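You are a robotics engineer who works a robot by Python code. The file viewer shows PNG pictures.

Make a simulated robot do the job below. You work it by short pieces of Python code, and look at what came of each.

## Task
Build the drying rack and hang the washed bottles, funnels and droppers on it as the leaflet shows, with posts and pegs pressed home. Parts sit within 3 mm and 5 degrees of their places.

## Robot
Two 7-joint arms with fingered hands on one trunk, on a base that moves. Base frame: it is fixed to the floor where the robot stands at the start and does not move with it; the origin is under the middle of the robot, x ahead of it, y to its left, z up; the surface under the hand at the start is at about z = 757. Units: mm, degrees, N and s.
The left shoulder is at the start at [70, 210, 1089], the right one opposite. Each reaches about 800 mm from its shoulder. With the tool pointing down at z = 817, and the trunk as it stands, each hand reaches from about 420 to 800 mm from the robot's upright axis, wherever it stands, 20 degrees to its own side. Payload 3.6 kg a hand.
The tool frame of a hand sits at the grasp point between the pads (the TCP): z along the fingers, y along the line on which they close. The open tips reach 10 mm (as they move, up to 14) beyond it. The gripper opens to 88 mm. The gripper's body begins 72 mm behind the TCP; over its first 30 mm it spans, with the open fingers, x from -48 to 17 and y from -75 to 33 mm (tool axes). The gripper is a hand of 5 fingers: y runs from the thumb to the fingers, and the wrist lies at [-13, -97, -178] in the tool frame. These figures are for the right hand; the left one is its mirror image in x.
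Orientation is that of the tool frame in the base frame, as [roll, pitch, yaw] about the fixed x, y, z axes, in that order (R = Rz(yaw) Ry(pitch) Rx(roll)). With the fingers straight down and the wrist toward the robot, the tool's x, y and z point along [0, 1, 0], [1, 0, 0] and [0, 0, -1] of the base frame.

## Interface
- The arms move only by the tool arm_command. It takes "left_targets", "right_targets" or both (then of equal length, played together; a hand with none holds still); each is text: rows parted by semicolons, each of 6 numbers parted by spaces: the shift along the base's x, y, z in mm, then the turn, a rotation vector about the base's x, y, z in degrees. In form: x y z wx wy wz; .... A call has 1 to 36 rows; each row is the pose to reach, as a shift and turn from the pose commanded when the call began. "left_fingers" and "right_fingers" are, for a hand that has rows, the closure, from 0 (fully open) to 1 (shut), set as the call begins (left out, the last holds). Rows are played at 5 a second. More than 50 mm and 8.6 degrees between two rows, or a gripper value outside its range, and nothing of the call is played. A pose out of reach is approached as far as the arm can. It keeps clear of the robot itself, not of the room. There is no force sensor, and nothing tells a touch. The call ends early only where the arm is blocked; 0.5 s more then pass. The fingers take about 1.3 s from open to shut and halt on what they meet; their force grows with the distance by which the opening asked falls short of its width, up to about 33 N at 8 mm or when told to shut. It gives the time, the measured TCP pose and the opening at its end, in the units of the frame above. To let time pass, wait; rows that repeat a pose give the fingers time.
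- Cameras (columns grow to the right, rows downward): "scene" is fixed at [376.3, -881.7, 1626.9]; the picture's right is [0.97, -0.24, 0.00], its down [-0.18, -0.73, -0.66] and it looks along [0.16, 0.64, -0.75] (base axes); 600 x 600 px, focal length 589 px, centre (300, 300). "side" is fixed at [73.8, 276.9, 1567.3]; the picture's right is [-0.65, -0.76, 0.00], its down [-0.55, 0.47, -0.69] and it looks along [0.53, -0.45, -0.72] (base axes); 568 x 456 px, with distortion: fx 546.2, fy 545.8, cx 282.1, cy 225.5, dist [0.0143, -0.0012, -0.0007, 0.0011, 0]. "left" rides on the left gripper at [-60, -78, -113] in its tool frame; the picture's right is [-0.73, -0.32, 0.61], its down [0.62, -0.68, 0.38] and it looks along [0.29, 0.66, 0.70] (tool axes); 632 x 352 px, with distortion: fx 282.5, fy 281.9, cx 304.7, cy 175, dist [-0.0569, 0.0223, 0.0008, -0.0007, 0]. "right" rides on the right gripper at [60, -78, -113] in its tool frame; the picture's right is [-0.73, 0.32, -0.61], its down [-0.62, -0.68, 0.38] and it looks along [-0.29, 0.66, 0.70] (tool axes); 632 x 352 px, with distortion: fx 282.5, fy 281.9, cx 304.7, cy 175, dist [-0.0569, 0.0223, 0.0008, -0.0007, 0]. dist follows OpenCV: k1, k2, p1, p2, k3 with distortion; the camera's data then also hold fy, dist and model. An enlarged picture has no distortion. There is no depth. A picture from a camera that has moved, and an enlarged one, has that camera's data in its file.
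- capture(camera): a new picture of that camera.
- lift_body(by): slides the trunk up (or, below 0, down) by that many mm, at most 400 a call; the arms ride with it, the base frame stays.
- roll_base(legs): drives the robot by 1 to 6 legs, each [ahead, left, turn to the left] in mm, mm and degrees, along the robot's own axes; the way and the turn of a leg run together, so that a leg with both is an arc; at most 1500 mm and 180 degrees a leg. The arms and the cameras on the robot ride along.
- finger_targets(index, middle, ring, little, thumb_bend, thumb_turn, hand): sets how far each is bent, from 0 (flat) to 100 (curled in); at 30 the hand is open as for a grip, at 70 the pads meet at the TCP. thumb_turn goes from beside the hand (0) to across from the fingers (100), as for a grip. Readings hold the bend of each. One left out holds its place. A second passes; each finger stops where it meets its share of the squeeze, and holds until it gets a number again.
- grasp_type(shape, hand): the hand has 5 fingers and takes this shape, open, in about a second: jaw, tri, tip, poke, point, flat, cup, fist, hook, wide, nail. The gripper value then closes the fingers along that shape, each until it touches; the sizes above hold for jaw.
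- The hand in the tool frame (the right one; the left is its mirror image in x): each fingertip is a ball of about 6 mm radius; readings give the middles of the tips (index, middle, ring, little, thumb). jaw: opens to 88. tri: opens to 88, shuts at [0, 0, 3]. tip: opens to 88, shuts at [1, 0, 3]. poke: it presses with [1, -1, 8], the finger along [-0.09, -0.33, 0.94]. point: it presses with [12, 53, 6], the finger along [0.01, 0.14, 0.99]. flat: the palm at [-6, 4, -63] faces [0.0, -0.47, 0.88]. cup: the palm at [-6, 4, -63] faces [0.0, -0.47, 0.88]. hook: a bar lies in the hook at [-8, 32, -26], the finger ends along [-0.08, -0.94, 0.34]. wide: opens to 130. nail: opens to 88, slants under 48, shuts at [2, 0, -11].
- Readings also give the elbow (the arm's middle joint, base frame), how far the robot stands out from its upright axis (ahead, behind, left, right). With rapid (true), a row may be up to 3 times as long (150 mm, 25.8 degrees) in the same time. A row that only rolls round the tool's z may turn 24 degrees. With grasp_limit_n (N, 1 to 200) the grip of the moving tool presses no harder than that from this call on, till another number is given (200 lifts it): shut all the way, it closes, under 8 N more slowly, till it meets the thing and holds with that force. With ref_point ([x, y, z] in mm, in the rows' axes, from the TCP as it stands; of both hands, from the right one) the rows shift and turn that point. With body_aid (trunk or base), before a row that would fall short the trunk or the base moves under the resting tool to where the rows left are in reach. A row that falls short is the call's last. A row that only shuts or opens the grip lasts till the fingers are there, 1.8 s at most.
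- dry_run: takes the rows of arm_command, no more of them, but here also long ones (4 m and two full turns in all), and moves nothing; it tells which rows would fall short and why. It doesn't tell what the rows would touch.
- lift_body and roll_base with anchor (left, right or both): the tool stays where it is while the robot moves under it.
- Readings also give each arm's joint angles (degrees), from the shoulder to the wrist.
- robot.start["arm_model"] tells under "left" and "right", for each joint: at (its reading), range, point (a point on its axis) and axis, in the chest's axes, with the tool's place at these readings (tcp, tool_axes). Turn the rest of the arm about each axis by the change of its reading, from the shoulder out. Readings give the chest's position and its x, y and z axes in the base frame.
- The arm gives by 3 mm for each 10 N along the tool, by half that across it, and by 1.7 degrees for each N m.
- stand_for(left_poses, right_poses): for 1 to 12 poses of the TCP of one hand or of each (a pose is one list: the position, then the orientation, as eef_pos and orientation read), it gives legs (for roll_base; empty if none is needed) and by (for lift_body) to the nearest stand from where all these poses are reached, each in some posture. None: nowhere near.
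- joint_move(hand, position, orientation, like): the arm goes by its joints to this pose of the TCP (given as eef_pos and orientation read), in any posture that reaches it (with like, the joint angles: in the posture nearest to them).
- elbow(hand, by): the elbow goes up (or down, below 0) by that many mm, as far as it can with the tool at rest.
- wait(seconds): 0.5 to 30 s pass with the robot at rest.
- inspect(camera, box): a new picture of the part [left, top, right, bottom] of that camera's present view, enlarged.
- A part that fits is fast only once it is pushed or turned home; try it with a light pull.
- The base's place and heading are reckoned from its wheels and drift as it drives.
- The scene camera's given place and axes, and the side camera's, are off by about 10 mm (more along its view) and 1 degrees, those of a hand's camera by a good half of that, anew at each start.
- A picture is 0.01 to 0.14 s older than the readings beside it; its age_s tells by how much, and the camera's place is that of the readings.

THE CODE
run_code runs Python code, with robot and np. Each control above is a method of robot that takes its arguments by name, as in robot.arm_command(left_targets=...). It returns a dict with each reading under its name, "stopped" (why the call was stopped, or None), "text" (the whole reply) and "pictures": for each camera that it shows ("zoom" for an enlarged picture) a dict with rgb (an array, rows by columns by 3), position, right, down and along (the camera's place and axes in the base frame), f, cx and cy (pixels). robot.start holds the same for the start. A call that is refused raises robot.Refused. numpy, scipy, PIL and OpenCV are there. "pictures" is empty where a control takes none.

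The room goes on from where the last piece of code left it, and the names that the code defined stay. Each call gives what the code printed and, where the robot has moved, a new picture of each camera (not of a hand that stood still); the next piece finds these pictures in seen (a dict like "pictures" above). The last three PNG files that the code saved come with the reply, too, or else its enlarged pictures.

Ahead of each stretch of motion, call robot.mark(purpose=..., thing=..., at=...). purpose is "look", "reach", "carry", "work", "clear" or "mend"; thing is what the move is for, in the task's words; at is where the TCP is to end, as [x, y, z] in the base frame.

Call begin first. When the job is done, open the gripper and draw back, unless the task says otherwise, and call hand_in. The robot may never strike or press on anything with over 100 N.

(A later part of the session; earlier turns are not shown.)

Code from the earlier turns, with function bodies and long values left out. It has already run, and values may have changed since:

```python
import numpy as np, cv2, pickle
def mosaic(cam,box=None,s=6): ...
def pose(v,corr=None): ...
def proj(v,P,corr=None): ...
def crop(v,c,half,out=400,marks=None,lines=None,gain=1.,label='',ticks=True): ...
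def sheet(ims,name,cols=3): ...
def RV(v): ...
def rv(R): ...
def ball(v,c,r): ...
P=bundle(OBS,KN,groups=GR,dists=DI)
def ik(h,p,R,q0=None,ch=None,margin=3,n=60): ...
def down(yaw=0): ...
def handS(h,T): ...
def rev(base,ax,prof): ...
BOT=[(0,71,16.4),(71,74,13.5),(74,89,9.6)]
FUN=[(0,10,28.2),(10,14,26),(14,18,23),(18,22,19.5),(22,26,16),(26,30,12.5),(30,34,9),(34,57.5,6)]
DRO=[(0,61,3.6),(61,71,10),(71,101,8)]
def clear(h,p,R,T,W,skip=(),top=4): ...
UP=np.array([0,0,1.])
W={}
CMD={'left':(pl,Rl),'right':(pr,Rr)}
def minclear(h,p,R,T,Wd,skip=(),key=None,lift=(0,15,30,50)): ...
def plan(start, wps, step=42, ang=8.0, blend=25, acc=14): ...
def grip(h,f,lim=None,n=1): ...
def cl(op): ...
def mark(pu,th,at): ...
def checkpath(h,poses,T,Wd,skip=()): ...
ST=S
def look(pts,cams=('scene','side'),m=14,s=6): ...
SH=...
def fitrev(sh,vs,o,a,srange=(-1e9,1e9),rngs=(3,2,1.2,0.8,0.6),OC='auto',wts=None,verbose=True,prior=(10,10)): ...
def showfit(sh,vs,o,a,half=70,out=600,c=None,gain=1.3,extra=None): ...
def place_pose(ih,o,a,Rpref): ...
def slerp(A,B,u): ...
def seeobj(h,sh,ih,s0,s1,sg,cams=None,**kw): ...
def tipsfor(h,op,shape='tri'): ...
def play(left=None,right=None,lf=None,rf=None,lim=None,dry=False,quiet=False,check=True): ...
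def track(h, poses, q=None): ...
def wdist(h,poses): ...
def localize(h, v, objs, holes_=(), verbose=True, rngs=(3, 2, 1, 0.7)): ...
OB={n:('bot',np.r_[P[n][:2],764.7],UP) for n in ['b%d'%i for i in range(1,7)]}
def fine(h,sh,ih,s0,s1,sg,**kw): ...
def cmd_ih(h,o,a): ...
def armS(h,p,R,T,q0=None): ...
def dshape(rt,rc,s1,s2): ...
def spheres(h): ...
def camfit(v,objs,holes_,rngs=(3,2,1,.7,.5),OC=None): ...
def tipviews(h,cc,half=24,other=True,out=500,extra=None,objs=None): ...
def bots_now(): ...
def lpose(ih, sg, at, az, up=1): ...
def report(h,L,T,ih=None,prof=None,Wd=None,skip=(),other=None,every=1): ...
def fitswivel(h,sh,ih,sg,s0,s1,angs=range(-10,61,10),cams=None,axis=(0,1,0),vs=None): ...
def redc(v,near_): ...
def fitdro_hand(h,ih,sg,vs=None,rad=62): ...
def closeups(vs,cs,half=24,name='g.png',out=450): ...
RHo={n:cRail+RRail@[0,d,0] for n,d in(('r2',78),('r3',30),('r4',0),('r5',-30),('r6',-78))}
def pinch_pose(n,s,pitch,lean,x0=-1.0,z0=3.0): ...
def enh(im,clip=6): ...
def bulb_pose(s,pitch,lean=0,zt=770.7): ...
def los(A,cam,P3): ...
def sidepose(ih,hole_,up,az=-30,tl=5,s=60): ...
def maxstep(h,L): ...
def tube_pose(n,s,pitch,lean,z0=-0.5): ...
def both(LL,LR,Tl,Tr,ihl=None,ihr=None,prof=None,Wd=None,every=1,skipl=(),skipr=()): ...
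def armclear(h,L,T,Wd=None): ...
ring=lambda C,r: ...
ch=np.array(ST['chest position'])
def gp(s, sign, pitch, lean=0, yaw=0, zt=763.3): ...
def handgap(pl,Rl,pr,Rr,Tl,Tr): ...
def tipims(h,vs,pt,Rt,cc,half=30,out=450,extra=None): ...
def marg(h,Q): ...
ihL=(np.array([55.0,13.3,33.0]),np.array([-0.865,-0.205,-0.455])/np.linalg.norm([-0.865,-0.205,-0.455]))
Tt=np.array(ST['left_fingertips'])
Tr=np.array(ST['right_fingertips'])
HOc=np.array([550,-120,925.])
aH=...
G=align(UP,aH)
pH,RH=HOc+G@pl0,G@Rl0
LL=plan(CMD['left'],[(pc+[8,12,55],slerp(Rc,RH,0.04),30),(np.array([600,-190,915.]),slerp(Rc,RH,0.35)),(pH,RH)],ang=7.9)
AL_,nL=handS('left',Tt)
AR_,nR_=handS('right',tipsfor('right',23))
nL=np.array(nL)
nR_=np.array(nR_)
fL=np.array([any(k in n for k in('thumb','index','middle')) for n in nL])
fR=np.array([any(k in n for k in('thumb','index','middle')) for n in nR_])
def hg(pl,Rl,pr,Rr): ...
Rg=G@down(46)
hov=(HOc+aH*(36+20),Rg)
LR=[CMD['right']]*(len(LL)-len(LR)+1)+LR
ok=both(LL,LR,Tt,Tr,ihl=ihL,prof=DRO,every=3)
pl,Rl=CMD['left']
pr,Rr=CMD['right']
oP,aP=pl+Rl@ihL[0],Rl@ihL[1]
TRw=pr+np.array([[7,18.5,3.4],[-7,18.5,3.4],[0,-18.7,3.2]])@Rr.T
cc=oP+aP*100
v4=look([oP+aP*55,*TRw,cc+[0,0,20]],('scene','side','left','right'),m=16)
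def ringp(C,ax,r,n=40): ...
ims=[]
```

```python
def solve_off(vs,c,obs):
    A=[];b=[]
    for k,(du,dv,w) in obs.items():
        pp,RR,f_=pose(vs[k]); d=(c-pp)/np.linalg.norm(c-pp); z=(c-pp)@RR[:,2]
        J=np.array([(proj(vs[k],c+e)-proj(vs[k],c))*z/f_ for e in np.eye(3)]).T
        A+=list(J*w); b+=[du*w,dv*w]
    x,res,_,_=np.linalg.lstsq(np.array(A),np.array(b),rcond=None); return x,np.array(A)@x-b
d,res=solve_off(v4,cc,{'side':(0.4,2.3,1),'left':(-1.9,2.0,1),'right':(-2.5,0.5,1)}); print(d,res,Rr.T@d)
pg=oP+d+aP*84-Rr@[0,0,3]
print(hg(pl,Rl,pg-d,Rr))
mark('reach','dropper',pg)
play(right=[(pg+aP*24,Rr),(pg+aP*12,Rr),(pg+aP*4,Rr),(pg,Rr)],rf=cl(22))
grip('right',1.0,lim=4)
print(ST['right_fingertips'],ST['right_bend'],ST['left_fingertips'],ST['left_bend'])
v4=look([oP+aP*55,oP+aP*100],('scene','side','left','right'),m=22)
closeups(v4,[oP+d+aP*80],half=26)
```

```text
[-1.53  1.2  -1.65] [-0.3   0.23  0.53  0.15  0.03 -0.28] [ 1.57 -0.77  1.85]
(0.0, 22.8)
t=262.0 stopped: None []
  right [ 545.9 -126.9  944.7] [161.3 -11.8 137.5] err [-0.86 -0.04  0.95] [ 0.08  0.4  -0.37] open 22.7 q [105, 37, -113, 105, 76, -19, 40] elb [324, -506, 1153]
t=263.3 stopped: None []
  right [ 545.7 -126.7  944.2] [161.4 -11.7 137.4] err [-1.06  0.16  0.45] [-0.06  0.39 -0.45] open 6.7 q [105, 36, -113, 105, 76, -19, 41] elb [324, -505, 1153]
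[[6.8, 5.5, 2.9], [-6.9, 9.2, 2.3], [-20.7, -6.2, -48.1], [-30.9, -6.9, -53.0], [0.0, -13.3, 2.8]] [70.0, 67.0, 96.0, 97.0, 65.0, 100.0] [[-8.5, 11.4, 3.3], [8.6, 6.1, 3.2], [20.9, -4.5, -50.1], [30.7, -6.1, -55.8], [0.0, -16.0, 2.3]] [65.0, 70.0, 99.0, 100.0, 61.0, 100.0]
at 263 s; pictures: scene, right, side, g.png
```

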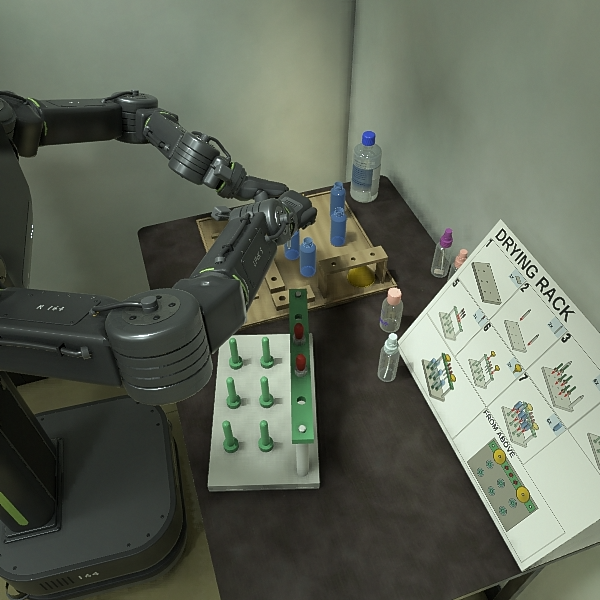

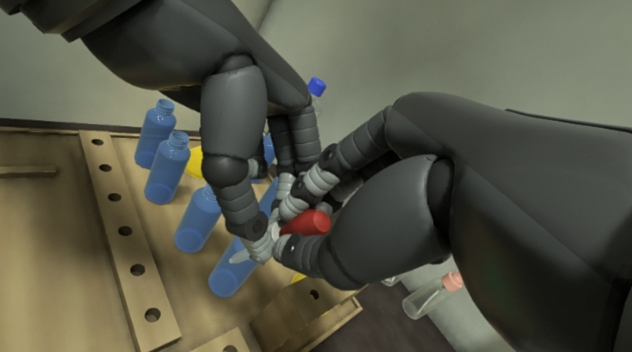

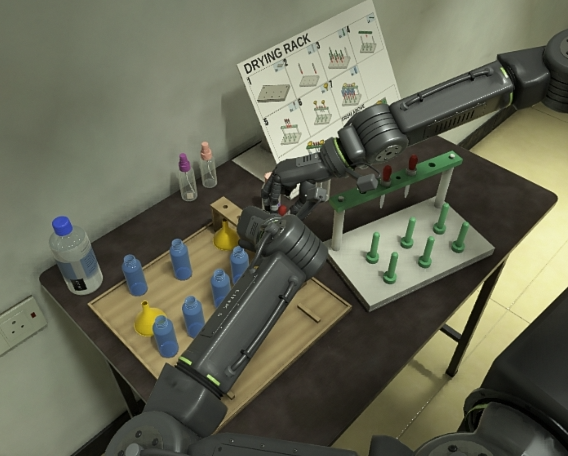

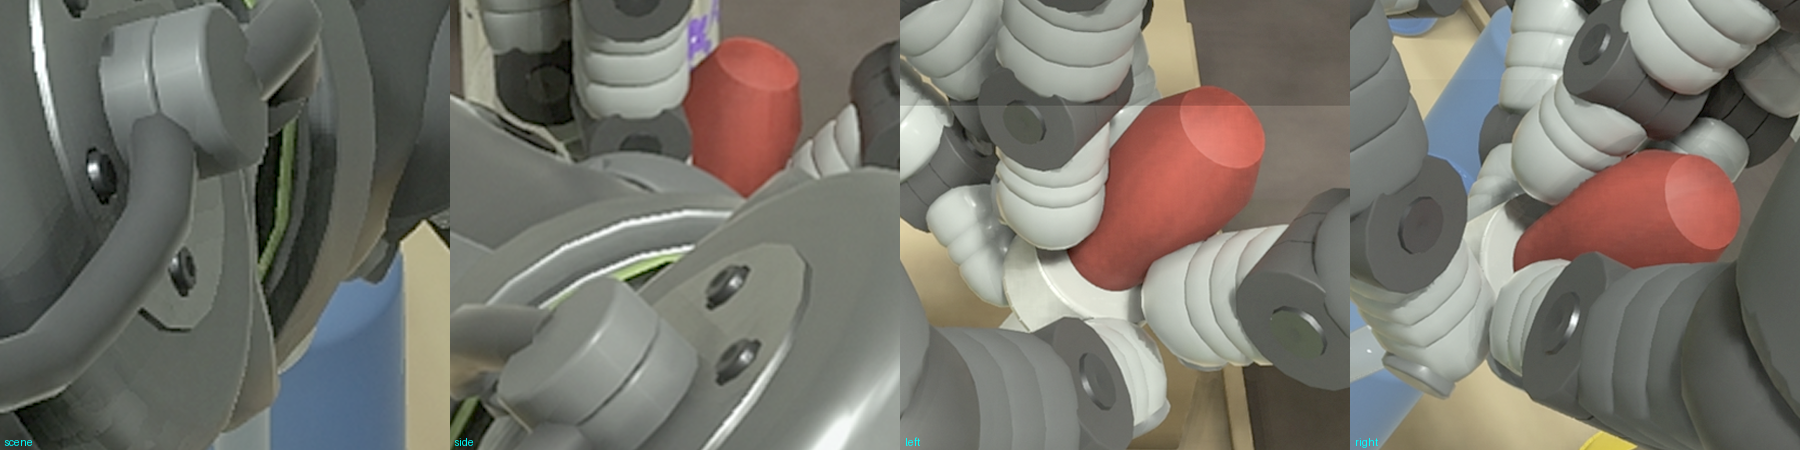

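```python
pr,Rr=CMD['right']; pn=pr+Rr@[-2.4,-0.8,0.5]
mark('mend','dropper',pn)
play(right=[(pr,Rr),(pn,Rr)],rf=cl(19))
grip('right',1.0,lim=4)
print(ST['right_fingertips'],ST['right_bend'],ST['left_fingertips'],ST['left_bend'])
v4=look([oP+aP*55,oP+aP*100],('scene','side','left','right'),m=22)
closeups(v4,[oP+d+aP*80],half=26)
```

```text
t=264.9 stopped: None []
  right [ 547.6 -129.1  942.4] [161.3 -11.7 137.7] err [-0.4  -0.32 -0.16] [ 0.01  0.33 -0.17] open 18.7 q [105, 37, -113, 104, 77, -19, 39] elb [325, -507, 1153]
t=266.2 stopped: None []
  right [ 547.8 -129.2  942.2] [161.4 -11.8 137.5] err [-0.2  -0.42 -0.36] [ 0.01  0.47 -0.35] open 6.7 q [105, 37, -113, 104, 77, -19, 39] elb [325, -507, 1153]
[[8.2, 8.8, 2.6], [-7.0, 6.5, 2.6], [-20.4, -6.1, -47.9], [-29.6, -7.7, -52.8], [0.4, -12.2, 3.4]] [67.0, 70.0, 96.0, 97.0, 65.0, 100.0] [[-7.1, 11.3, 3.1], [7.2, 5.9, 3.0], [20.9, -4.5, -50.1], [30.7, -6.1, -55.8], [0.0, -16.0, 2.3]] [65.0, 70.0, 99.0, 100.0, 61.0, 100.0]
at 266 s; pictures: scene, side, g.png
```

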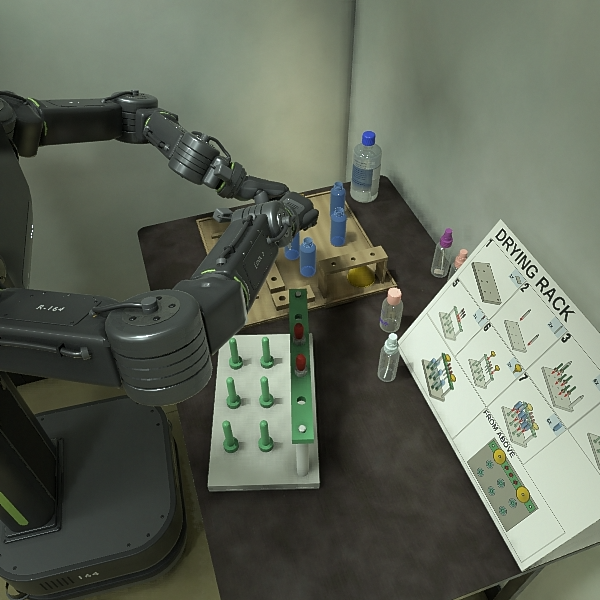

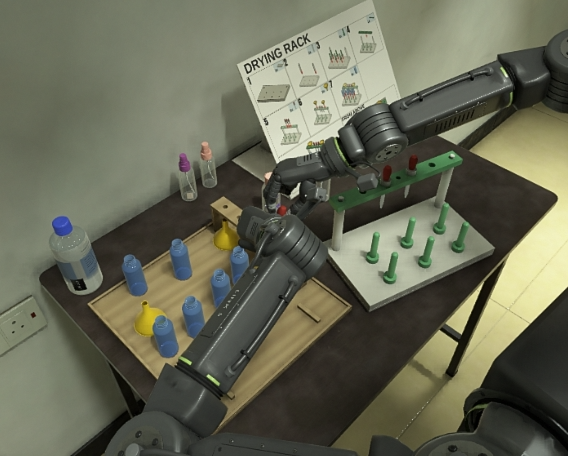

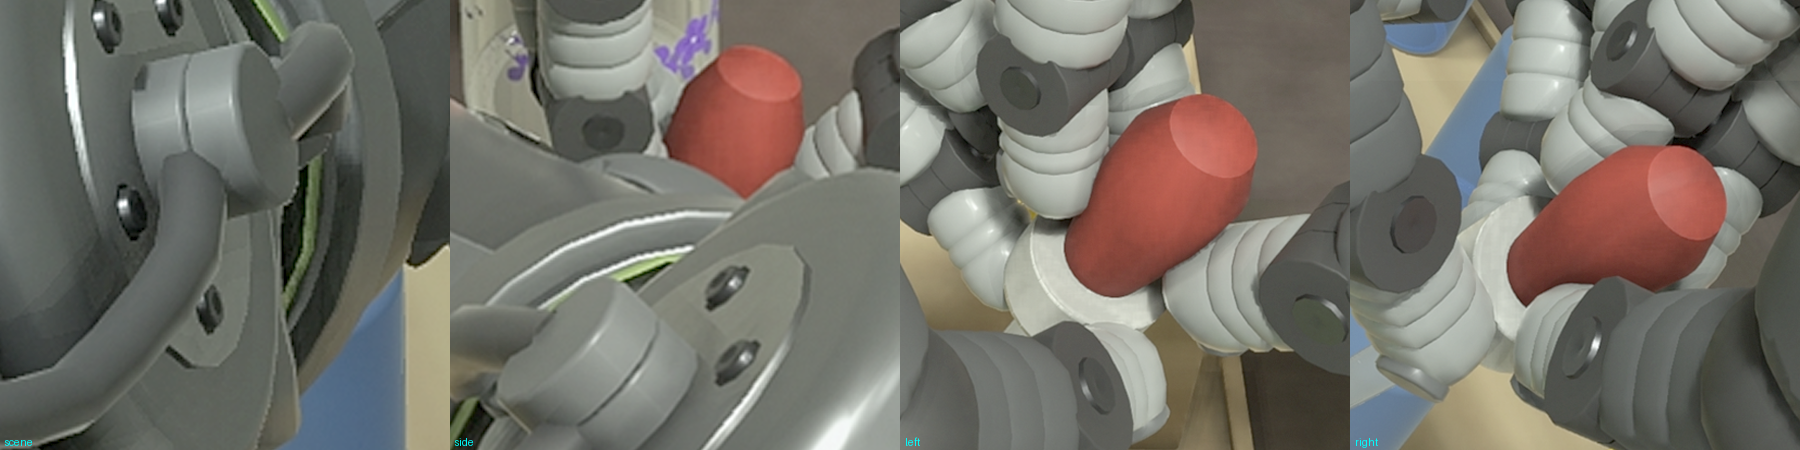

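```python
print(SH['fun'],FUN,OB['f1'],OB['f2'])
pr,Rr=CMD['right']; pl,Rl=CMD['left']; Tr=np.array(ST['right_fingertips'])
ihR=(np.array([0.7,-1.5,86.0]),np.array([0,0,-1.]))
ph,Rh=place_pose(ihR,RHo['r4']+[0,0,12],UP,down(-8))
out=(Rl[:,2]*25+aP*30)
LR=[CMD['right']]*2+plan(CMD['right'],[(pr+out,Rr,18),(np.array([565,-260,1018.]),slerp(Rr,Rh,0.6)),(ph+[30,4,8],Rh,42,15),(ph,Rh,14)],ang=7.8)
of=OB['f1'][1]; Tl=tipsfor('left',20); best=[]
for yaw in range(-75,31,15):
    p=of+[0,0,45+3]; best.append((yaw,minclear('left',p,down(yaw),Tl,W,skip=('f1',)),wdist('left',[(p,down(yaw))])[0]))
print(best)
for yaw in(-20,-13,-5): print(yaw,clear('right',RHo['r4']+[0,0,26],down(yaw),tipsfor('right',22),W)[:3])
```

```text
{'segs': [(36, 57.5, 6, 5.2), (14, 33, 24, 8)], 'rims': [(0.5, 28.2, -1), (57.5, 5.2, 1)]} [(0, 10, 28.2), (10, 14, 26), (14, 18, 23), (18, 22, 19.5), (22, 26, 16), (26, 30, 12.5), (30, 34, 9), (34, 57.5, 6)] ('fun', array([628.83,  99.73, 765.  ]), array([0., 0., 1.])) ('fun', array([ 697.75, -118.61,  765.  ]), array([0., 0., 1.]))
[(-75, (23.5, 'b5', 'little'), np.float64(568.0)), (-60, (27.4, 'b5', 'ring'), np.float64(543.0)), (-45, (22.3, 'b5', 'middle'), np.float64(519.0)), (-30, (19.4, 'b5', 'middle'), np.float64(498.0)), (-15, (21.0, 'b5', 'middle'), np.float64(483.0)), (0, (20.6, 'b1', 'thumb'), np.float64(474.0)), (15, (22.4, 'b1', 'thumb'), np.float64(473.0)), (30, (26.1, 'b1', 'thumb'), np.float64(479.0))]
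-20 [(8.7, 'd2R', 'ring'), (16.0, 'railR', 'indextip'), (16.2, 'd1R', 'indextip')]
-13 [(9.6, 'd2R', 'ring'), (14.0, 'd1R', 'indextip'), (15.9, 'railR', 'indextip')]
-5 [(10.5, 'd2R', 'ring'), (11.4, 'd1R', 'indextip'), (15.8, 'railR', 'indextip')]
at 266 s; pictures: none, as the robot has not moved
```

```python
pF=of+[0,0,48]; RF=down(0)
LL=[CMD['left']]*5+plan(CMD['left'],[(np.array([590,10,935.]),slerp(Rl,RF,0.7)),(pF+[0,0,80],RF,42,20),(pF+[0,0,30],RF,24)],ang=7.8)
ok=both(LL,LR,tipsfor('left',30),Tr,ihr=ihR,prof=DRO,every=1)
for i in range(1,7):
    l=LR[i]; print(i,checkpath('left',[LL[i]],tipsfor('left',32),{'dro':rev(l[0]+l[1]@ihR[0],l[1]@ihR[1],DRO)})[0])
```

```text
0 L[ 549. -117.  927.] (66.9, 'b4', 'middletip') R[ 548. -129.  943.] (87.5, 'PA', 'flange') gap 5.1 elbL y237 objR (37.0, 'b4')
 1 L[ 549. -117.  927.] (66.9, 'b4', 'middletip') R[ 548. -129.  943.] (87.5, 'PA', 'flange') gap 5.1 elbL y237 objR (37.0, 'b4')
 2 L[ 549. -117.  927.] (66.9, 'b4', 'middletip') R[ 549. -137.  946.] (87.8, 'PA', 'flange') gap 12.7 elbL y237 objR (41.0, 'b4')
 3 L[ 549. -117.  927.] (66.9, 'b4', 'middletip') R[ 552. -152.  951.] (82.4, 'railR', 'thumb') gap 26.2 elbL y237 objR (50.7, 'b4')
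 4 L[ 549. -117.  927.] (66.9, 'b4', 'middletip') R[ 553. -166.  959.] (78.1, 'railR', 'thumbtip') gap 39.4 elbL y237 objR (58.6, 'stand')
 5 L[ 551. -111.  927.] (65.0, 'b4', 'middletip') R[ 556. -185.  971.] (73.5, 'railR', 'thumbtip') gap 63.4 elbL y240 objR (65.4, 'stand')
 6 L[556. -96. 928.] (62.6, 'b4', 'middletip') R[ 559. -207.  985.] (73.6, 'PA', 'thumbtip') gap 91.4 elbL y248 objR (56.5, 'railR')
 7 L[563. -73. 929.] (63.9, 'b4', 'middletip') R[ 561. -229.  998.] (78.7, 'PA', 'thumbtip') gap 114.7 elbL y258 objR (37.1, 'railR')
 8 L[572. -45. 931.] (66.3, 'b3', 'middletip') R[ 564. -251. 1012.] (89.7, 'PA', 'thumbtip') gap 140.8 elbL y267 objR (27.4, 'railR')
 9 L[581. -18. 933.] (69.4, 'b3', 'thumbtip') R[ 559. -282. 1017.] (88.9, 'd1R', 'thumbtip') gap 172.9 elbL y273 objR (29.5, 'railR')
10 L[591.  10. 932.] (70.6, 'b3', 'thumbtip') R[ 550. -319. 1015.] (66.2, 'd1R', 'thumbtip') gap 212.3 elbL y277 objR (26.6, 'railR')
11 L[604.  42. 920.] (57.3, 'b2', 'thumbtip') R[ 541. -352. 1014.] (57.5, 'd1R', 'thumbtip') gap 260.5 elbL y282 objR (19.4, 'd1R')
12 L[618.  75. 905.] (51.7, 'b2', 'thumbtip') R[ 534. -372. 1012.] (57.0, 'd1R', 'thumbtip') gap 303.3 elbL y284 objR (18.7, 'd1R')
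13 L[627.  95. 890.] (42.6, 'b1', 'thumbtip') R[ 525. -378. 1010.] (55.4, 'd1R', 'thumbtip') gap 330.5 elbL y284 objR (17.1, 'd1R')
14 L[629. 100. 871.] (33.4, 'b1', 'thumbtip') R[ 513. -380. 1006.] (53.1, 'd1R', 'indextip') gap 345.4 elbL y284 objR (14.1, 'railR')
15 L[629. 100. 851.] (23.2, 'f1', 'thumbtip') R[ 505. -381. 1004.] (50.6, 'd1R', 'indextip') gap 355.1 elbL y283 objR (12.0, 'railR')
16 L[629. 100. 843.] (16.7, 'f1', 'thumbtip') R[ 505. -381. 1004.] (50.6, 'd1R', 'indextip') gap 358.3 elbL y282 objR (12.0, 'railR')
steps (np.float64(38.8), np.float64(7.33)) (np.float64(38.3), np.float64(7.37)) ik 0.2 0.1 wd 358.0 350.0
17 rows; ['every row is in reach']
1 (3.1, 'dro', 'thumbtip')
2 (4.3, 'dro', 'thumbtip')
3 (12.6, 'dro', 'thumbtip')
4 (26.2, 'dro', 'thumbtip')
5 (45.5, 'dro', 'thumbtip')
6 (78.2, 'dro', 'thumbtip')
at 266 s; pictures: scene, side
```

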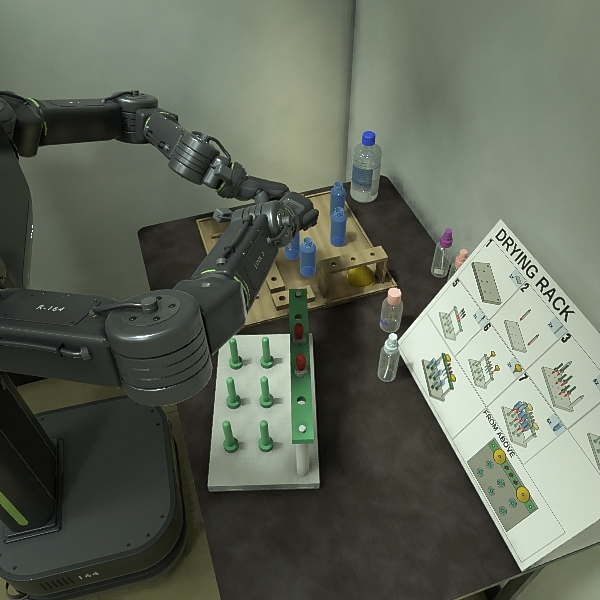

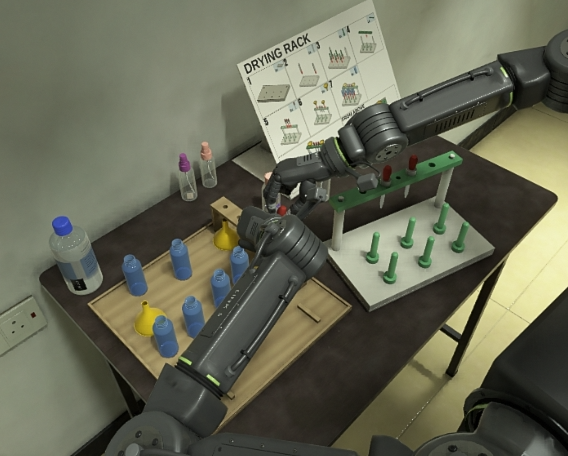

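```python
mark('carry','dropper',ph)
play(left=LL,right=LR,lf=cl(30))
print(ST['right_fingertips'],ST['right_bend'])
vs,o2,a2=fine('right','dro',ihR,0,101,82)
print(o2,a2,'tip-hole',o2-RHo['r4'],cmd_ih('right',o2,a2))
sheet(showfit('dro',vs,o2,a2,out=500),'fit.png')
```

```text
t=270.9 stopped: None []
  left [628.8 100.5 842.1] [180.   -0.1  90. ] err [-0.03  0.77 -0.9 ] [ 0.1 -0.  -0. ] open 30.5 q [72, 47, -77, 89, 51, -62, 48] elb [291, 283, 1033]
  right [ 503.7 -380.2 1004.1] [-179.6   -0.1   81.6] err [-1.3   0.54 -0.26] [ 0.16  0.38 -0.4 ] open 3.8 q [133, 60, -125, 120, 75, -68, 70] elb [208, -598, 1206]
[[7.9, 8.6, 4.4], [-7.1, 5.5, 3.2], [-21.0, -4.2, -50.9], [-31.8, -6.0, -57.1], [0.2, -11.3, 2.6]] [67.0, 70.0, 99.0, 100.0, 67.0, 100.0]
fit o [ 502.72 -383.75  921.  ] a [0.0129, 0.053, 0.9985] tilt 3.12 sd [0.06 0.09 0.06 0.08 0.1 ] {'scene': (106, 0.9), 'side': (126, 0.9), 'right': (32, 0.66)}
 score 0.71
[ 502.72 -383.75  921.  ] [0.01 0.05 1.  ] tip-hole [-0.89 -3.9  14.64] (array([-3.29, -1.84, 83.36]), array([ 0.05,  0.01, -1.  ]))
at 271 s; pictures: scene, right, left, side, fit.png
```

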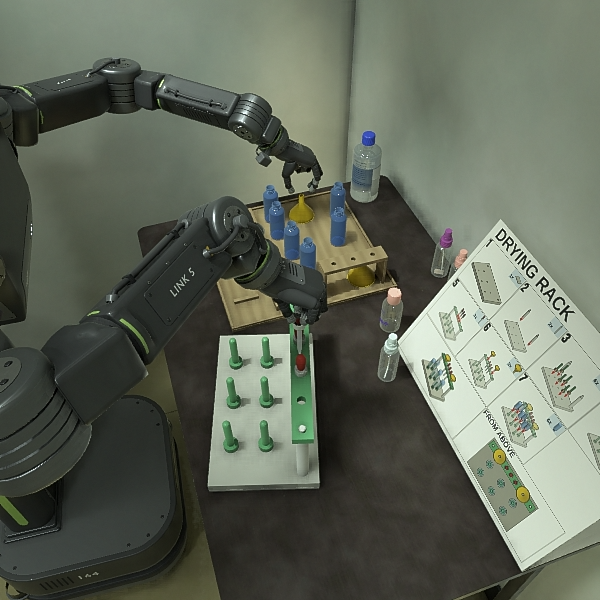

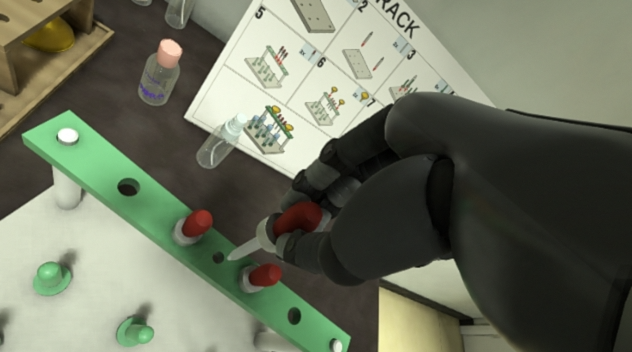

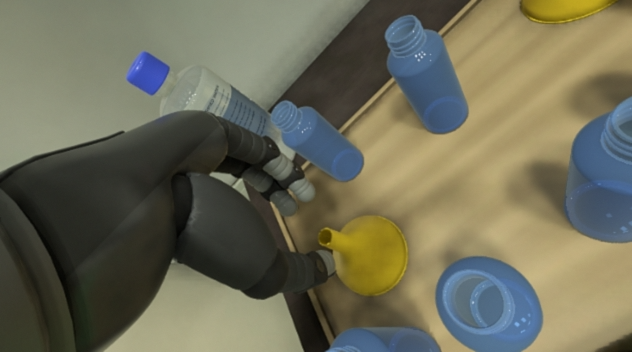

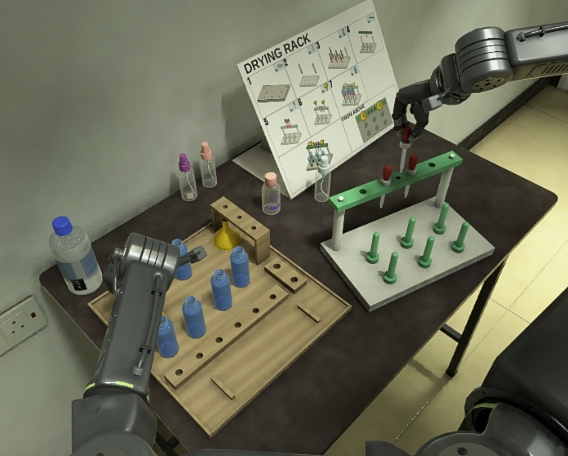

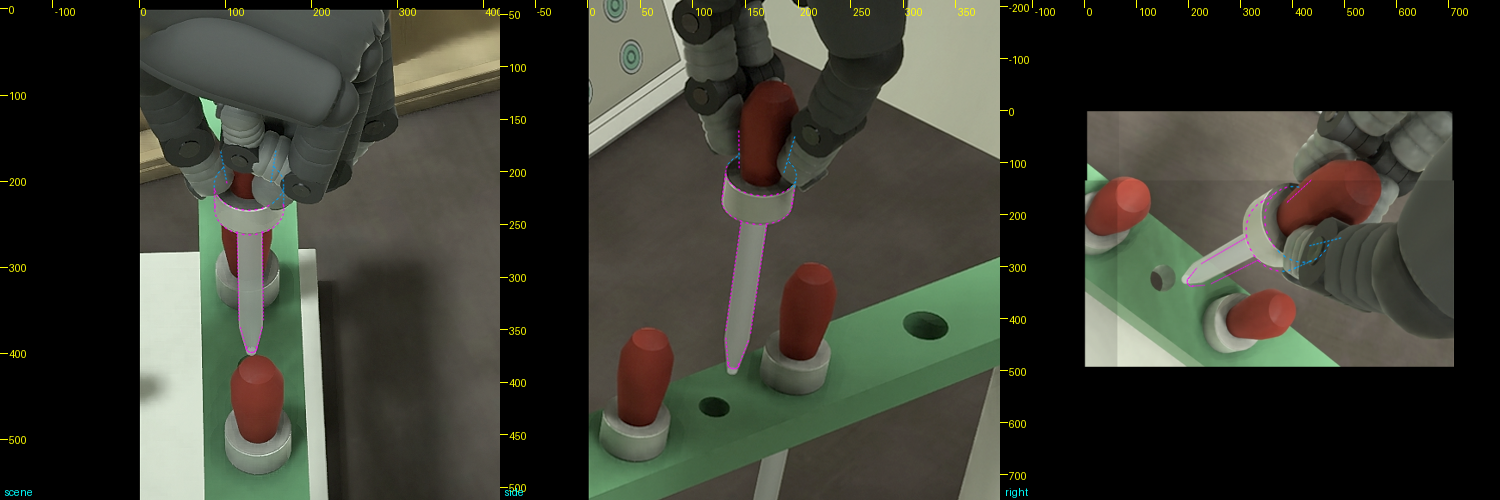

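```python
ihR=cmd_ih('right',o2,a2); H=RHo['r4']
p1,R1=place_pose(ihR,H+[0,0,5],UP,CMD['right'][1]); pe=p1-[0,0,5+59.6]
print(clear('right',pe,R1,Tr,W)[:3])
mark('carry','dropper',pe)
L=[(0.35*CMD['right'][0]+0.65*p1+[0,0,1.5],slerp(CMD['right'][1],R1,0.65)),(p1,R1)]+[(p1-[0,0,d],R1) for d in(4,10,18,29,42,54,61,64.6)]
play(right=L)
vs,o2,a2=fine('right','dro',ihR,0,101,78)
print(o2,a2,'collar-hole',o2+60*a2-H,cmd_ih('right',o2,a2),ST['right_bend'])
ims=showfit('dro',vs,o2,a2,out=450)
# funnel 1 and the left hand
vf=look([of+[30,30,0],of-[30,30,0],of+[0,0,90],of+[30,-30,0],of+[-30,30,0]],('scene','side'),m=14)
w,pt,Rt=localize('left',mosaic('left',[212,0,632,352],4),bots_now()+[OB['f1']],[]); vf['left']=w
oo,aa=fitrev('fun',vf,of,UP,wts={'left':.3})
sheet(ims+tipims('left',vf,pt,Rt,of+[0,0,62],36),'fit.png')
```

```text
[(6.7, 'd2R', 'ring'), (10.0, 'd1R', 'indextip'), (14.4, 'railR', 'thumbtip')]
t=273.4 stopped: None []
  right [ 503.9 -381.3  929.3] [-179.7   -2.9   81.8] err [-0.91 -0.04 -0.88] [-0.12  0.63 -0.18] open 3.8 q [119, 64, -122, 123, 62, -63, 76] elb [213, -607, 1162]
fit o [ 502.01 -376.27  848.85] a [0.0201, -0.0291, 0.9994] tilt 2.03 sd [0.06 0.08 0.11 0.12 0.14] {'scene': (38, 0.68), 'side': (99, 0.94), 'right': (46, 0.59)}
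 score 0.57
[ 502.01 -376.27  848.85] [ 0.02 -0.03  1.  ] collar-hole [-0.4   1.83  2.45] (array([ 0.14, -3.92, 81.44]), array([ 0.03,  0.03, -1.  ])) [67.0, 70.0, 99.0, 100.0, 67.0, 100.0]
loc [-0.6  -0.95  0.37 -0.02 -0.05  0.05] n 827 inl 0.82 true-cmd [-0.83 -0.58 -0.63]
fit o [628.59  99.6  765.45] a [0.0039, 0.0019, 1.0] tilt 0.25 sd [0.08 0.15 0.14 0.11 0.19] {'scene': (118, 0.77), 'left': (105, 0.85)}
at 273 s; pictures: scene, right, side, fit.png
```

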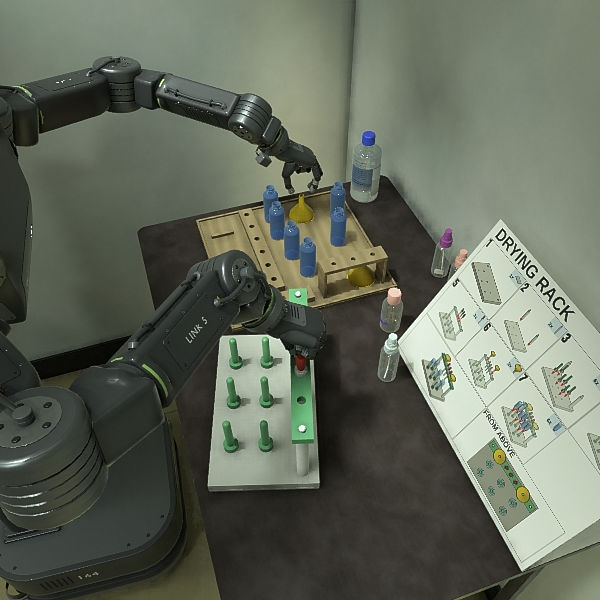

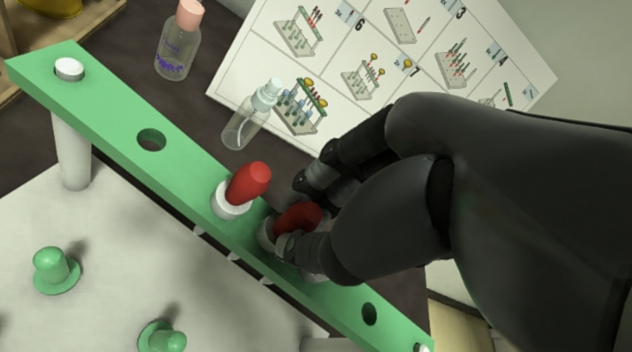

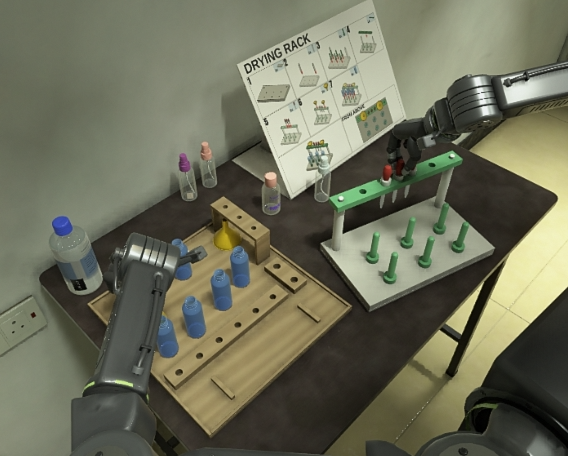

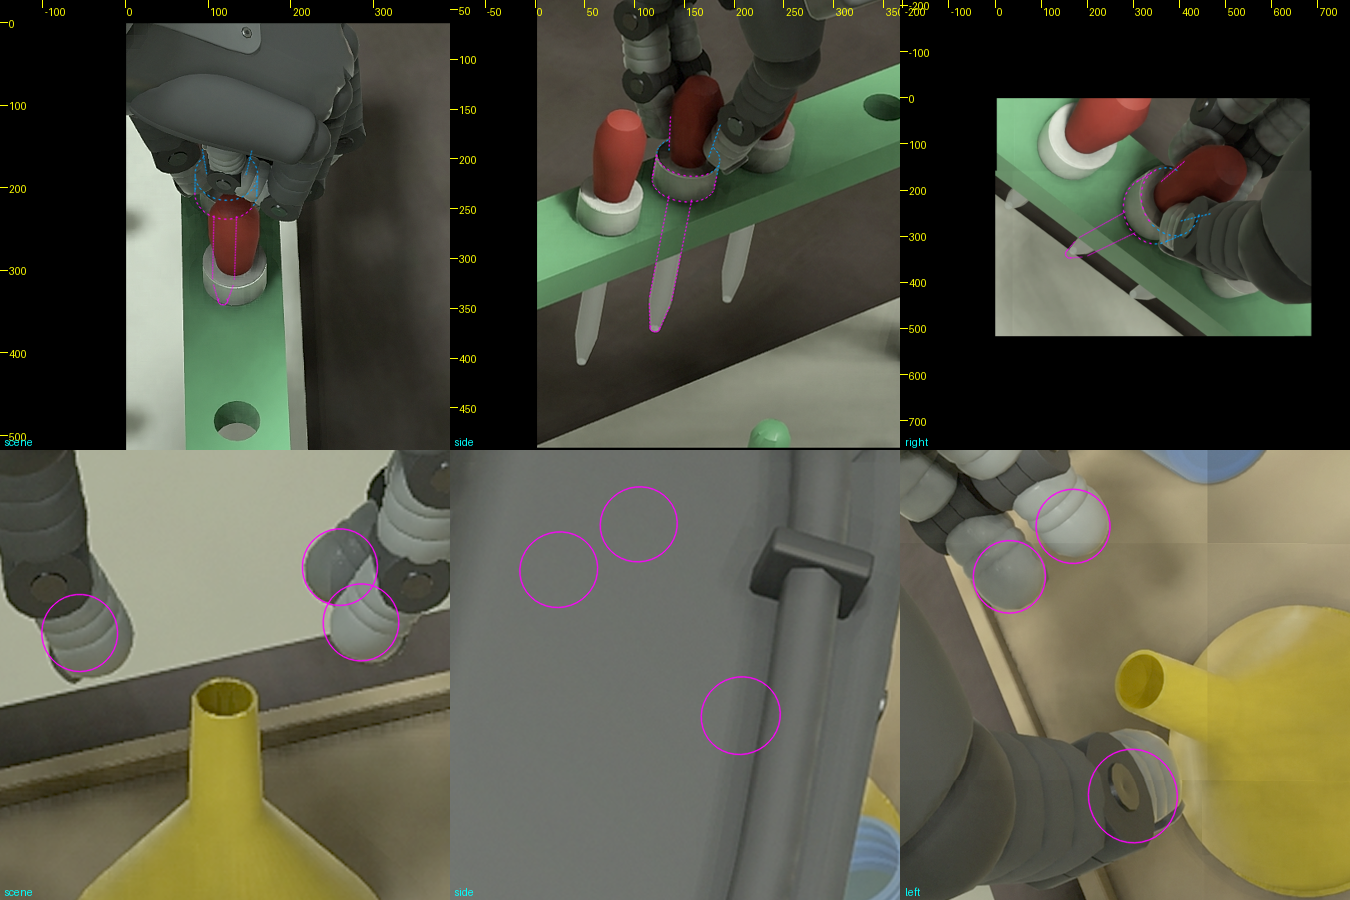

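```python
W['d3R']=rev(RHo['r4']-[0,0,60],UP,DRO)
pr,Rr=CMD['right']
pn=np.array([628.7,100.2,765.3+45+3.4])
LR=[(pr,Rr)]*2+[(pr+[0,0,d],Rr) for d in(6,20,40,62,76)]
LL=plan(CMD['left'],[(pn,RF,12)])
mark('reach','funnel',pn)
play(left=LL,right=LR,lf=cl(19),rf=cl(24))
grip('left',1.0,lim=5)
print(ST['left_fingertips'],ST['left_bend'])
def chk(sh,n,o,a,s,cams=('scene','side'),s0=0,s1=101):
    vs=look([o+a*s0,o+a*s1],cams,m=20); oo,aa=fitrev(sh,vs,o,a,verbose=False); return vs,oo,aa
ims=[]
for n in('r3','r4','r5'):
    vs,oo,aa=chk('dro',n,RHo[n]-[0,0,60],UP,60); print(n,'collar-hole',oo+60*aa-RHo[n],'tilt',np.degrees(np.arccos(aa[2])).round(1))
    if n=='r4': ims+=showfit('dro',vs,oo,aa,out=450)
vf=look([of+[30,30,0],of-[30,30,0],of+[0,0,70],of+[30,-30,0],of+[-30,30,0]],('scene','left'),m=14)
oo,aa=fitrev('fun',vf,of,UP,wts={'left':.1}); ihL=cmd_ih('left',oo,aa); print(ihL)
sheet(ims+showfit('fun',vf,oo,aa,half=45,out=450),'fit.png',cols=4)
```

```text
t=275.3 stopped: None []
  left [627.3  99.6 813.8] [180.   -0.1  90. ] err [-1.4 -0.6  0.1] [ 0.1 -0.  -0. ] open 20.2 q [70, 47, -79, 88, 49, -59, 50] elb [292, 282, 1021]
  right [ 504.4 -380.  1006.5] [-179.7   -2.9   81.8] err [-0.41  1.26  0.32] [-0.12  0.63 -0.18] open 26.5 q [127, 63, -117, 120, 75, -69, 69] elb [206, -607, 1184]
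t=276.6 stopped: None []
  left [627.3  99.6 813.6] [180.   -0.1  90. ] err [-1.4 -0.6 -0.1] [ 0.1 -0.  -0. ] open 5.8 q [70, 47, -79, 88, 49, -59, 50] elb [292, 282, 1021]
[[-8.5, 7.0, 3.3], [7.6, 8.9, 3.3], [21.3, -6.3, -49.2], [30.3, -7.0, -54.3], [-1.3, -10.5, 2.7]] [69.0, 67.0, 97.0, 98.0, 67.0, 100.0]
r3 collar-hole [-0.65 -0.12 -0.03] tilt 1.6
r4 collar-hole [0.93 0.77 0.01] tilt 0.8
r5 collar-hole [ 1.23  0.93 -0.  ] tilt 1.6
fit o [628.58 100.96 764.58] a [0.0101, -0.0077, 0.9999] tilt 0.73 sd [0.13 0.41 0.4  0.15 0.29] {'scene': (92, 0.77), 'left': (80, 0.94)}
(array([ 0.76, -0.12, 49.12]), array([-0.01,  0.01, -1.  ]))
at 277 s; pictures: scene, right, left, side, fit.png
```

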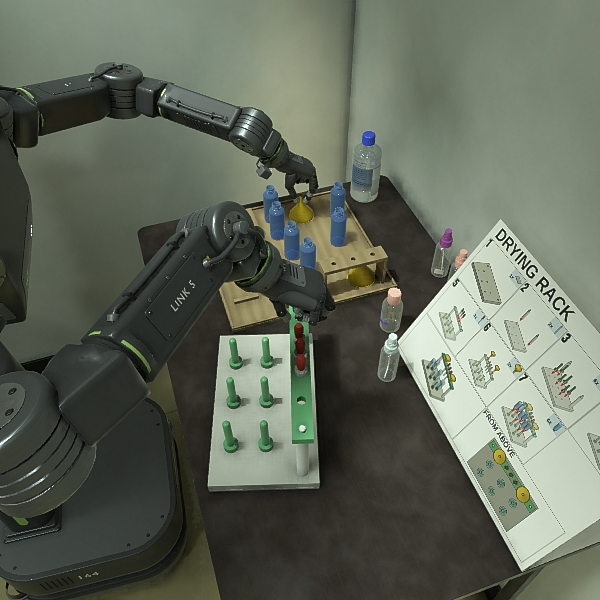

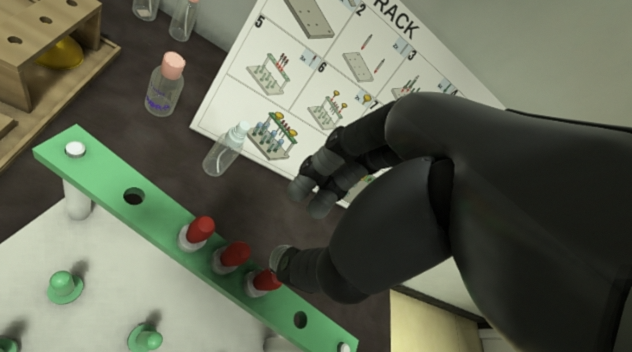

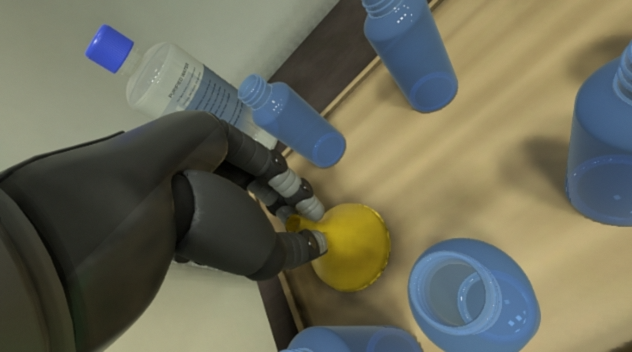

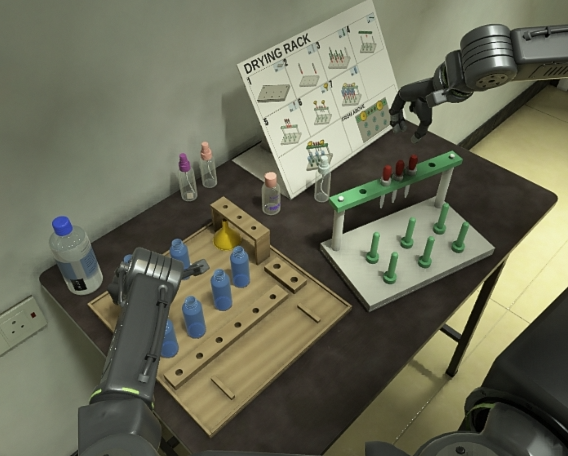

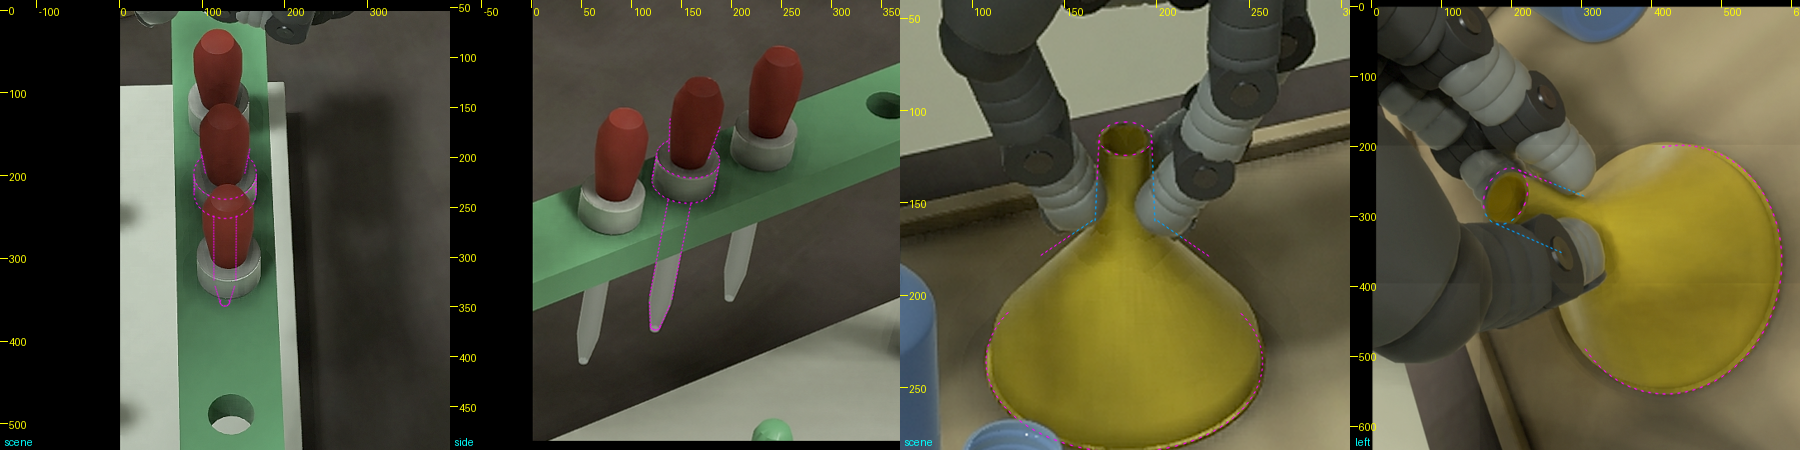

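```python
OB.pop('f1',None); W.pop('f1',None)
FUN=[(0,4,28.2),(4,8,25.5),(8,12,23),(12,16,20.6),(16,20,18.2),(20,24,15.8),(24,28,13.4),(28,32,11),(32,36,8.5),(36,57.5,6)]
print(BOT,SH['bot'])
PEGS={n:np.array(P[n],float) for n in('h1','h2','h3','h4','h5','h6')}; print(PEGS)
WF=dict(W)
for n,c in PEGS.items(): WF['B'+n]=rev(np.array([c[0],c[1],789+89.]),-UP,BOT)
for n in('r2','r6'): WF['F'+n]=rev(RHo[n]+[0,0,34],-UP,FUN)
def hoframe(az,el=0):
    return np.array([np.cos(np.radians(az))*np.cos(np.radians(el)),np.sin(np.radians(az))*np.cos(np.radians(el)),np.sin(np.radians(el))])
def face(u,roll,h):
    # handshake pose with tool z along u, then a roll about z
    y=np.cross(UP,u) if h=='left' else np.cross(u,UP); y/=np.linalg.norm(y); return np.array([np.cross(y,u),y,u]).T@RV([0,0,roll])
Tl=np.array(ST['left_fingertips']); Tr=tipsfor('right',70)
for M,az,el in(([545,-95,975],-102,0),([545,-95,975],-90,0),([560,-120,990],-95,0),([540,-70,960],-105,0),([545,-95,960],-100,12),([520,-60,950],-95,10)):
  u=hoframe(az,el); M=np.array(M,float)
  for rl in(0,-25):
    Rl_=face(u,rl,'left'); pl_=M-u*66; L=plan((np.array([620,90,900.]),down(0)),[(pl_,Rl_)]); Q=track('left',L); A,e=armS('left',pl_,Rl_,Tl,Q[-1][:7])
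    print(M,az,el,'L roll',rl,len(L),Q[-1].round(0),'elb',e.round(0),checkpath('left',[L[-1]],Tl,WF)[0])
  for rr in(-25,0,25):
    Rr_=face(-u,rr,'right'); pr_=M+u*35; L=plan(CMD['right'],[(pr_,Rr_)]); Q=track('right',L); A,e=armS('right',pr_,Rr_,Tr,Q[-1][:7])
    print('      R roll',rr,len(L),Q[-1].round(0),'elb',e.round(0),checkpath('right',[L[-1]],Tr,WF)[0],'turn to 77:',np.linalg.norm(rv(down(77)@Rr_.T)).round(0),'to -13:',np.linalg.norm(rv(down(-13)@Rr_.T)).round(0))
```

```text
[(0, 71, 16.4), (71, 74, 13.5), (74, 89, 9.6)] {'segs': [(3, 70, 16.3, 16.3), (76, 88, 9.3, 9.3)], 'rims': [(89, 8.9, 1), (2, 16.3, -1)]}
{'h1': array([ 412.32, -277.22,  778.92]), 'h2': array([ 394.45, -355.2 ,  778.91]), 'h3': array([ 376.56, -433.17,  778.92]), 'h4': array([ 465.96, -289.51,  778.92]), 'h5': array([ 448.09, -367.53,  778.92]), 'h6': array([ 430.24, -445.46,  778.92])}
[545. -95. 975.] -102 0 L roll 0 14 [ 40.  45. -40.  92. 135. -37.  15.   0.] elb [235. 282. 934.] (70.2, 'b1', 'flange')
[545. -95. 975.] -102 0 L roll -25 14 [ 50.  50. -49.  94. 122. -42.  53.   0.] elb [247. 298. 972.] (70.3, 'b2', 'palm')
      R roll -25 14 [ 29.  33. -45. 109. -53.  -6. 165.   0.] elb [ 218. -492.  872.] (-13.8, 'Bh1', 'wrist') turn to 77: 106.0 to -13: 93.0
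      R roll 0 14 [ 50.  44. -69. 116. -18. -25. 169.   0.] elb [ 261. -537.  953.] (26.0, 'Bh1', 'wrist') turn to 77: 119.0 to -13: 90.0
      R roll 25 14 [ 66.  47. -80. 118.  14. -30. 172.   0.] elb [ 281. -547. 1003.] (35.6, 'railR', 'palm') turn to 77: 135.0 to -13: 92.0
[545. -95. 975.] -90 0 L roll 0 14 [ 33.  51. -41. 106. 123. -17.  28.   0.] elb [203. 307. 937.] (73.0, 'b2', 'palm')
[545. -95. 975.] -90 0 L roll -25 15 [ 48.  58. -54. 108. 103. -24.  77.   0.] elb [219. 326. 988.] (70.8, 'b2', 'palm')
      R roll -25 15 [ 39.  37. -54. 100.  10.  12. 113.   0.] elb [ 249. -508.  909.] (-24.4, 'Fr2', 'wrist') turn to 77: 101.0 to -13: 96.0
      R roll 0 14 [ 51.  44. -65. 107.  24.  -5. 129.   0.] elb [ 264. -535.  956.] (-8.1, 'Fr2', 'wrist') turn to 77: 113.0 to -13: 91.0
      R roll 25 14 [ 73.  48. -86. 109.  48. -12. 139.   0.] elb [ 289. -549. 1032.] (15.5, 'Fr2', 'flange') turn to 77: 127.0 to -13: 91.0
[ 560. -120.  990.] -95 0 L roll 0 14 [ 40.  45. -42.  99. 122. -24.  28.   0.] elb [237. 281. 935.] (84.3, 'b1', 'wrist')
[ 560. -120.  990.] -95 0 L roll -25 15 [ 52.  50. -52. 100. 107. -32.  71.   0.] elb [252. 298. 978.] (87.2, 'b2', 'palm')
      R roll -25 14 [ 36.  38. -47. 102.  -1.   7. 123.   0.] elb [ 238. -513.  903.] (-30.8, 'Fr2', 'flange') turn to 77: 103.0 to -13: 95.0
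      R roll 0 14 [ 50.  46. -62. 109.  14.  -9. 140.   0.] elb [ 256. -546.  961.] (-1.1, 'Fr2', 'flange') turn to 77: 115.0 to -13: 90.0
      R roll 25 14 [ 73.  51. -84. 111.  41. -15. 149.   0.] elb [ 279. -561. 1039.] (22.3, 'Fr2', 'flange') turn to 77: 130.0 to -13: 91.0
[540. -70. 960.] -105 0 L roll 0 14 [ 39.  46. -40.  86. 141. -45.   8.   0.] elb [233. 285. 935.] (55.5, 'b1', 'flange')
[540. -70. 960.] -105 0 L roll -25 14 [ 49.  50. -49.  89. 128. -48.  43.   0.] elb [243. 301. 971.] (56.3, 'b2', 'little')
      R roll -25 14 [ 31.  32. -53. 109. -62. -16. 172.   0.] elb [ 223. -480.  868.] (-27.8, 'Bh1', 'wrist') turn to 77: 108.0 to -13: 92.0
      R roll 0 14 [ 50.  40. -72. 116. -24. -33. 172.   0.] elb [ 266. -515.  933.] (13.2, 'Bh1', 'wrist') turn to 77: 121.0 to -13: 90.0
      R roll 25 15 [ 59.  41. -76. 119.   8. -38. 172.   0.] elb [ 285. -522.  968.] (52.9, 'railR', 'palm') turn to 77: 137.0 to -13: 93.0
[545. -95. 960.] -100 12 L roll 0 16 [ 29.  38. -33.  88. 144. -38.   4.   0.] elb [215. 254. 889.] (21.7, 'b1', 'flange')
[545. -95. 960.] -100 12 L roll -25 16 [ 39.  46. -43.  91. 134. -38.  40.   0.] elb [230. 284. 932.] (27.2, 'b2', 'palm')
      R roll -25 13 [ 45.  43. -62. 111. -25. -12. 146.   0.] elb [ 253. -532.  937.] (7.9, 'Fr2', 'flange') turn to 77: 96.0 to -13: 82.0
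      R roll 0 12 [ 66.  47. -82. 117.  -0. -28. 156.   0.] elb [ 282. -547. 1007.] (30.4, 'Fr2', 'flange') turn to 77: 111.0 to -13: 78.0
      R roll 25 13 [ 83.  46. -94. 118.  29. -33. 163.   0.] elb [ 301. -544. 1066.] (37.8, 'railR', 'palm') turn to 77: 128.0 to -13: 81.0
[520. -60. 950.] -95 10 L roll 0 16 [ 20.  46. -29.  98. 149. -32.  -0.   0.] elb [171. 291. 897.] (28.3, 'b2', 'palm')
[520. -60. 950.] -95 10 L roll -25 16 [ 32.  56. -42. 101. 138. -31.  37.   0.] elb [187. 323. 950.] (32.1, 'b2', 'little')
      R roll -25 13 [ 41.  38. -60. 110. -25.  -8. 142.   0.] elb [ 251. -509.  912.] (-1.0, 'Bh1', 'wrist') turn to 77: 95.0 to -13: 85.0
      R roll 0 13 [ 60.  43. -79. 116.  -2. -25. 154.   0.] elb [ 285. -530.  981.] (38.2, 'Bh1', 'wrist') turn to 77: 109.0 to -13: 80.0
      R roll 25 13 [ 77.  43. -91. 118.  26. -32. 162.   0.] elb [ 309. -529. 1044.] (58.2, 'railR', 'palm') turn to 77: 126.0 to -13: 81.0
at 277 s; pictures: none, as the robot has not moved
```

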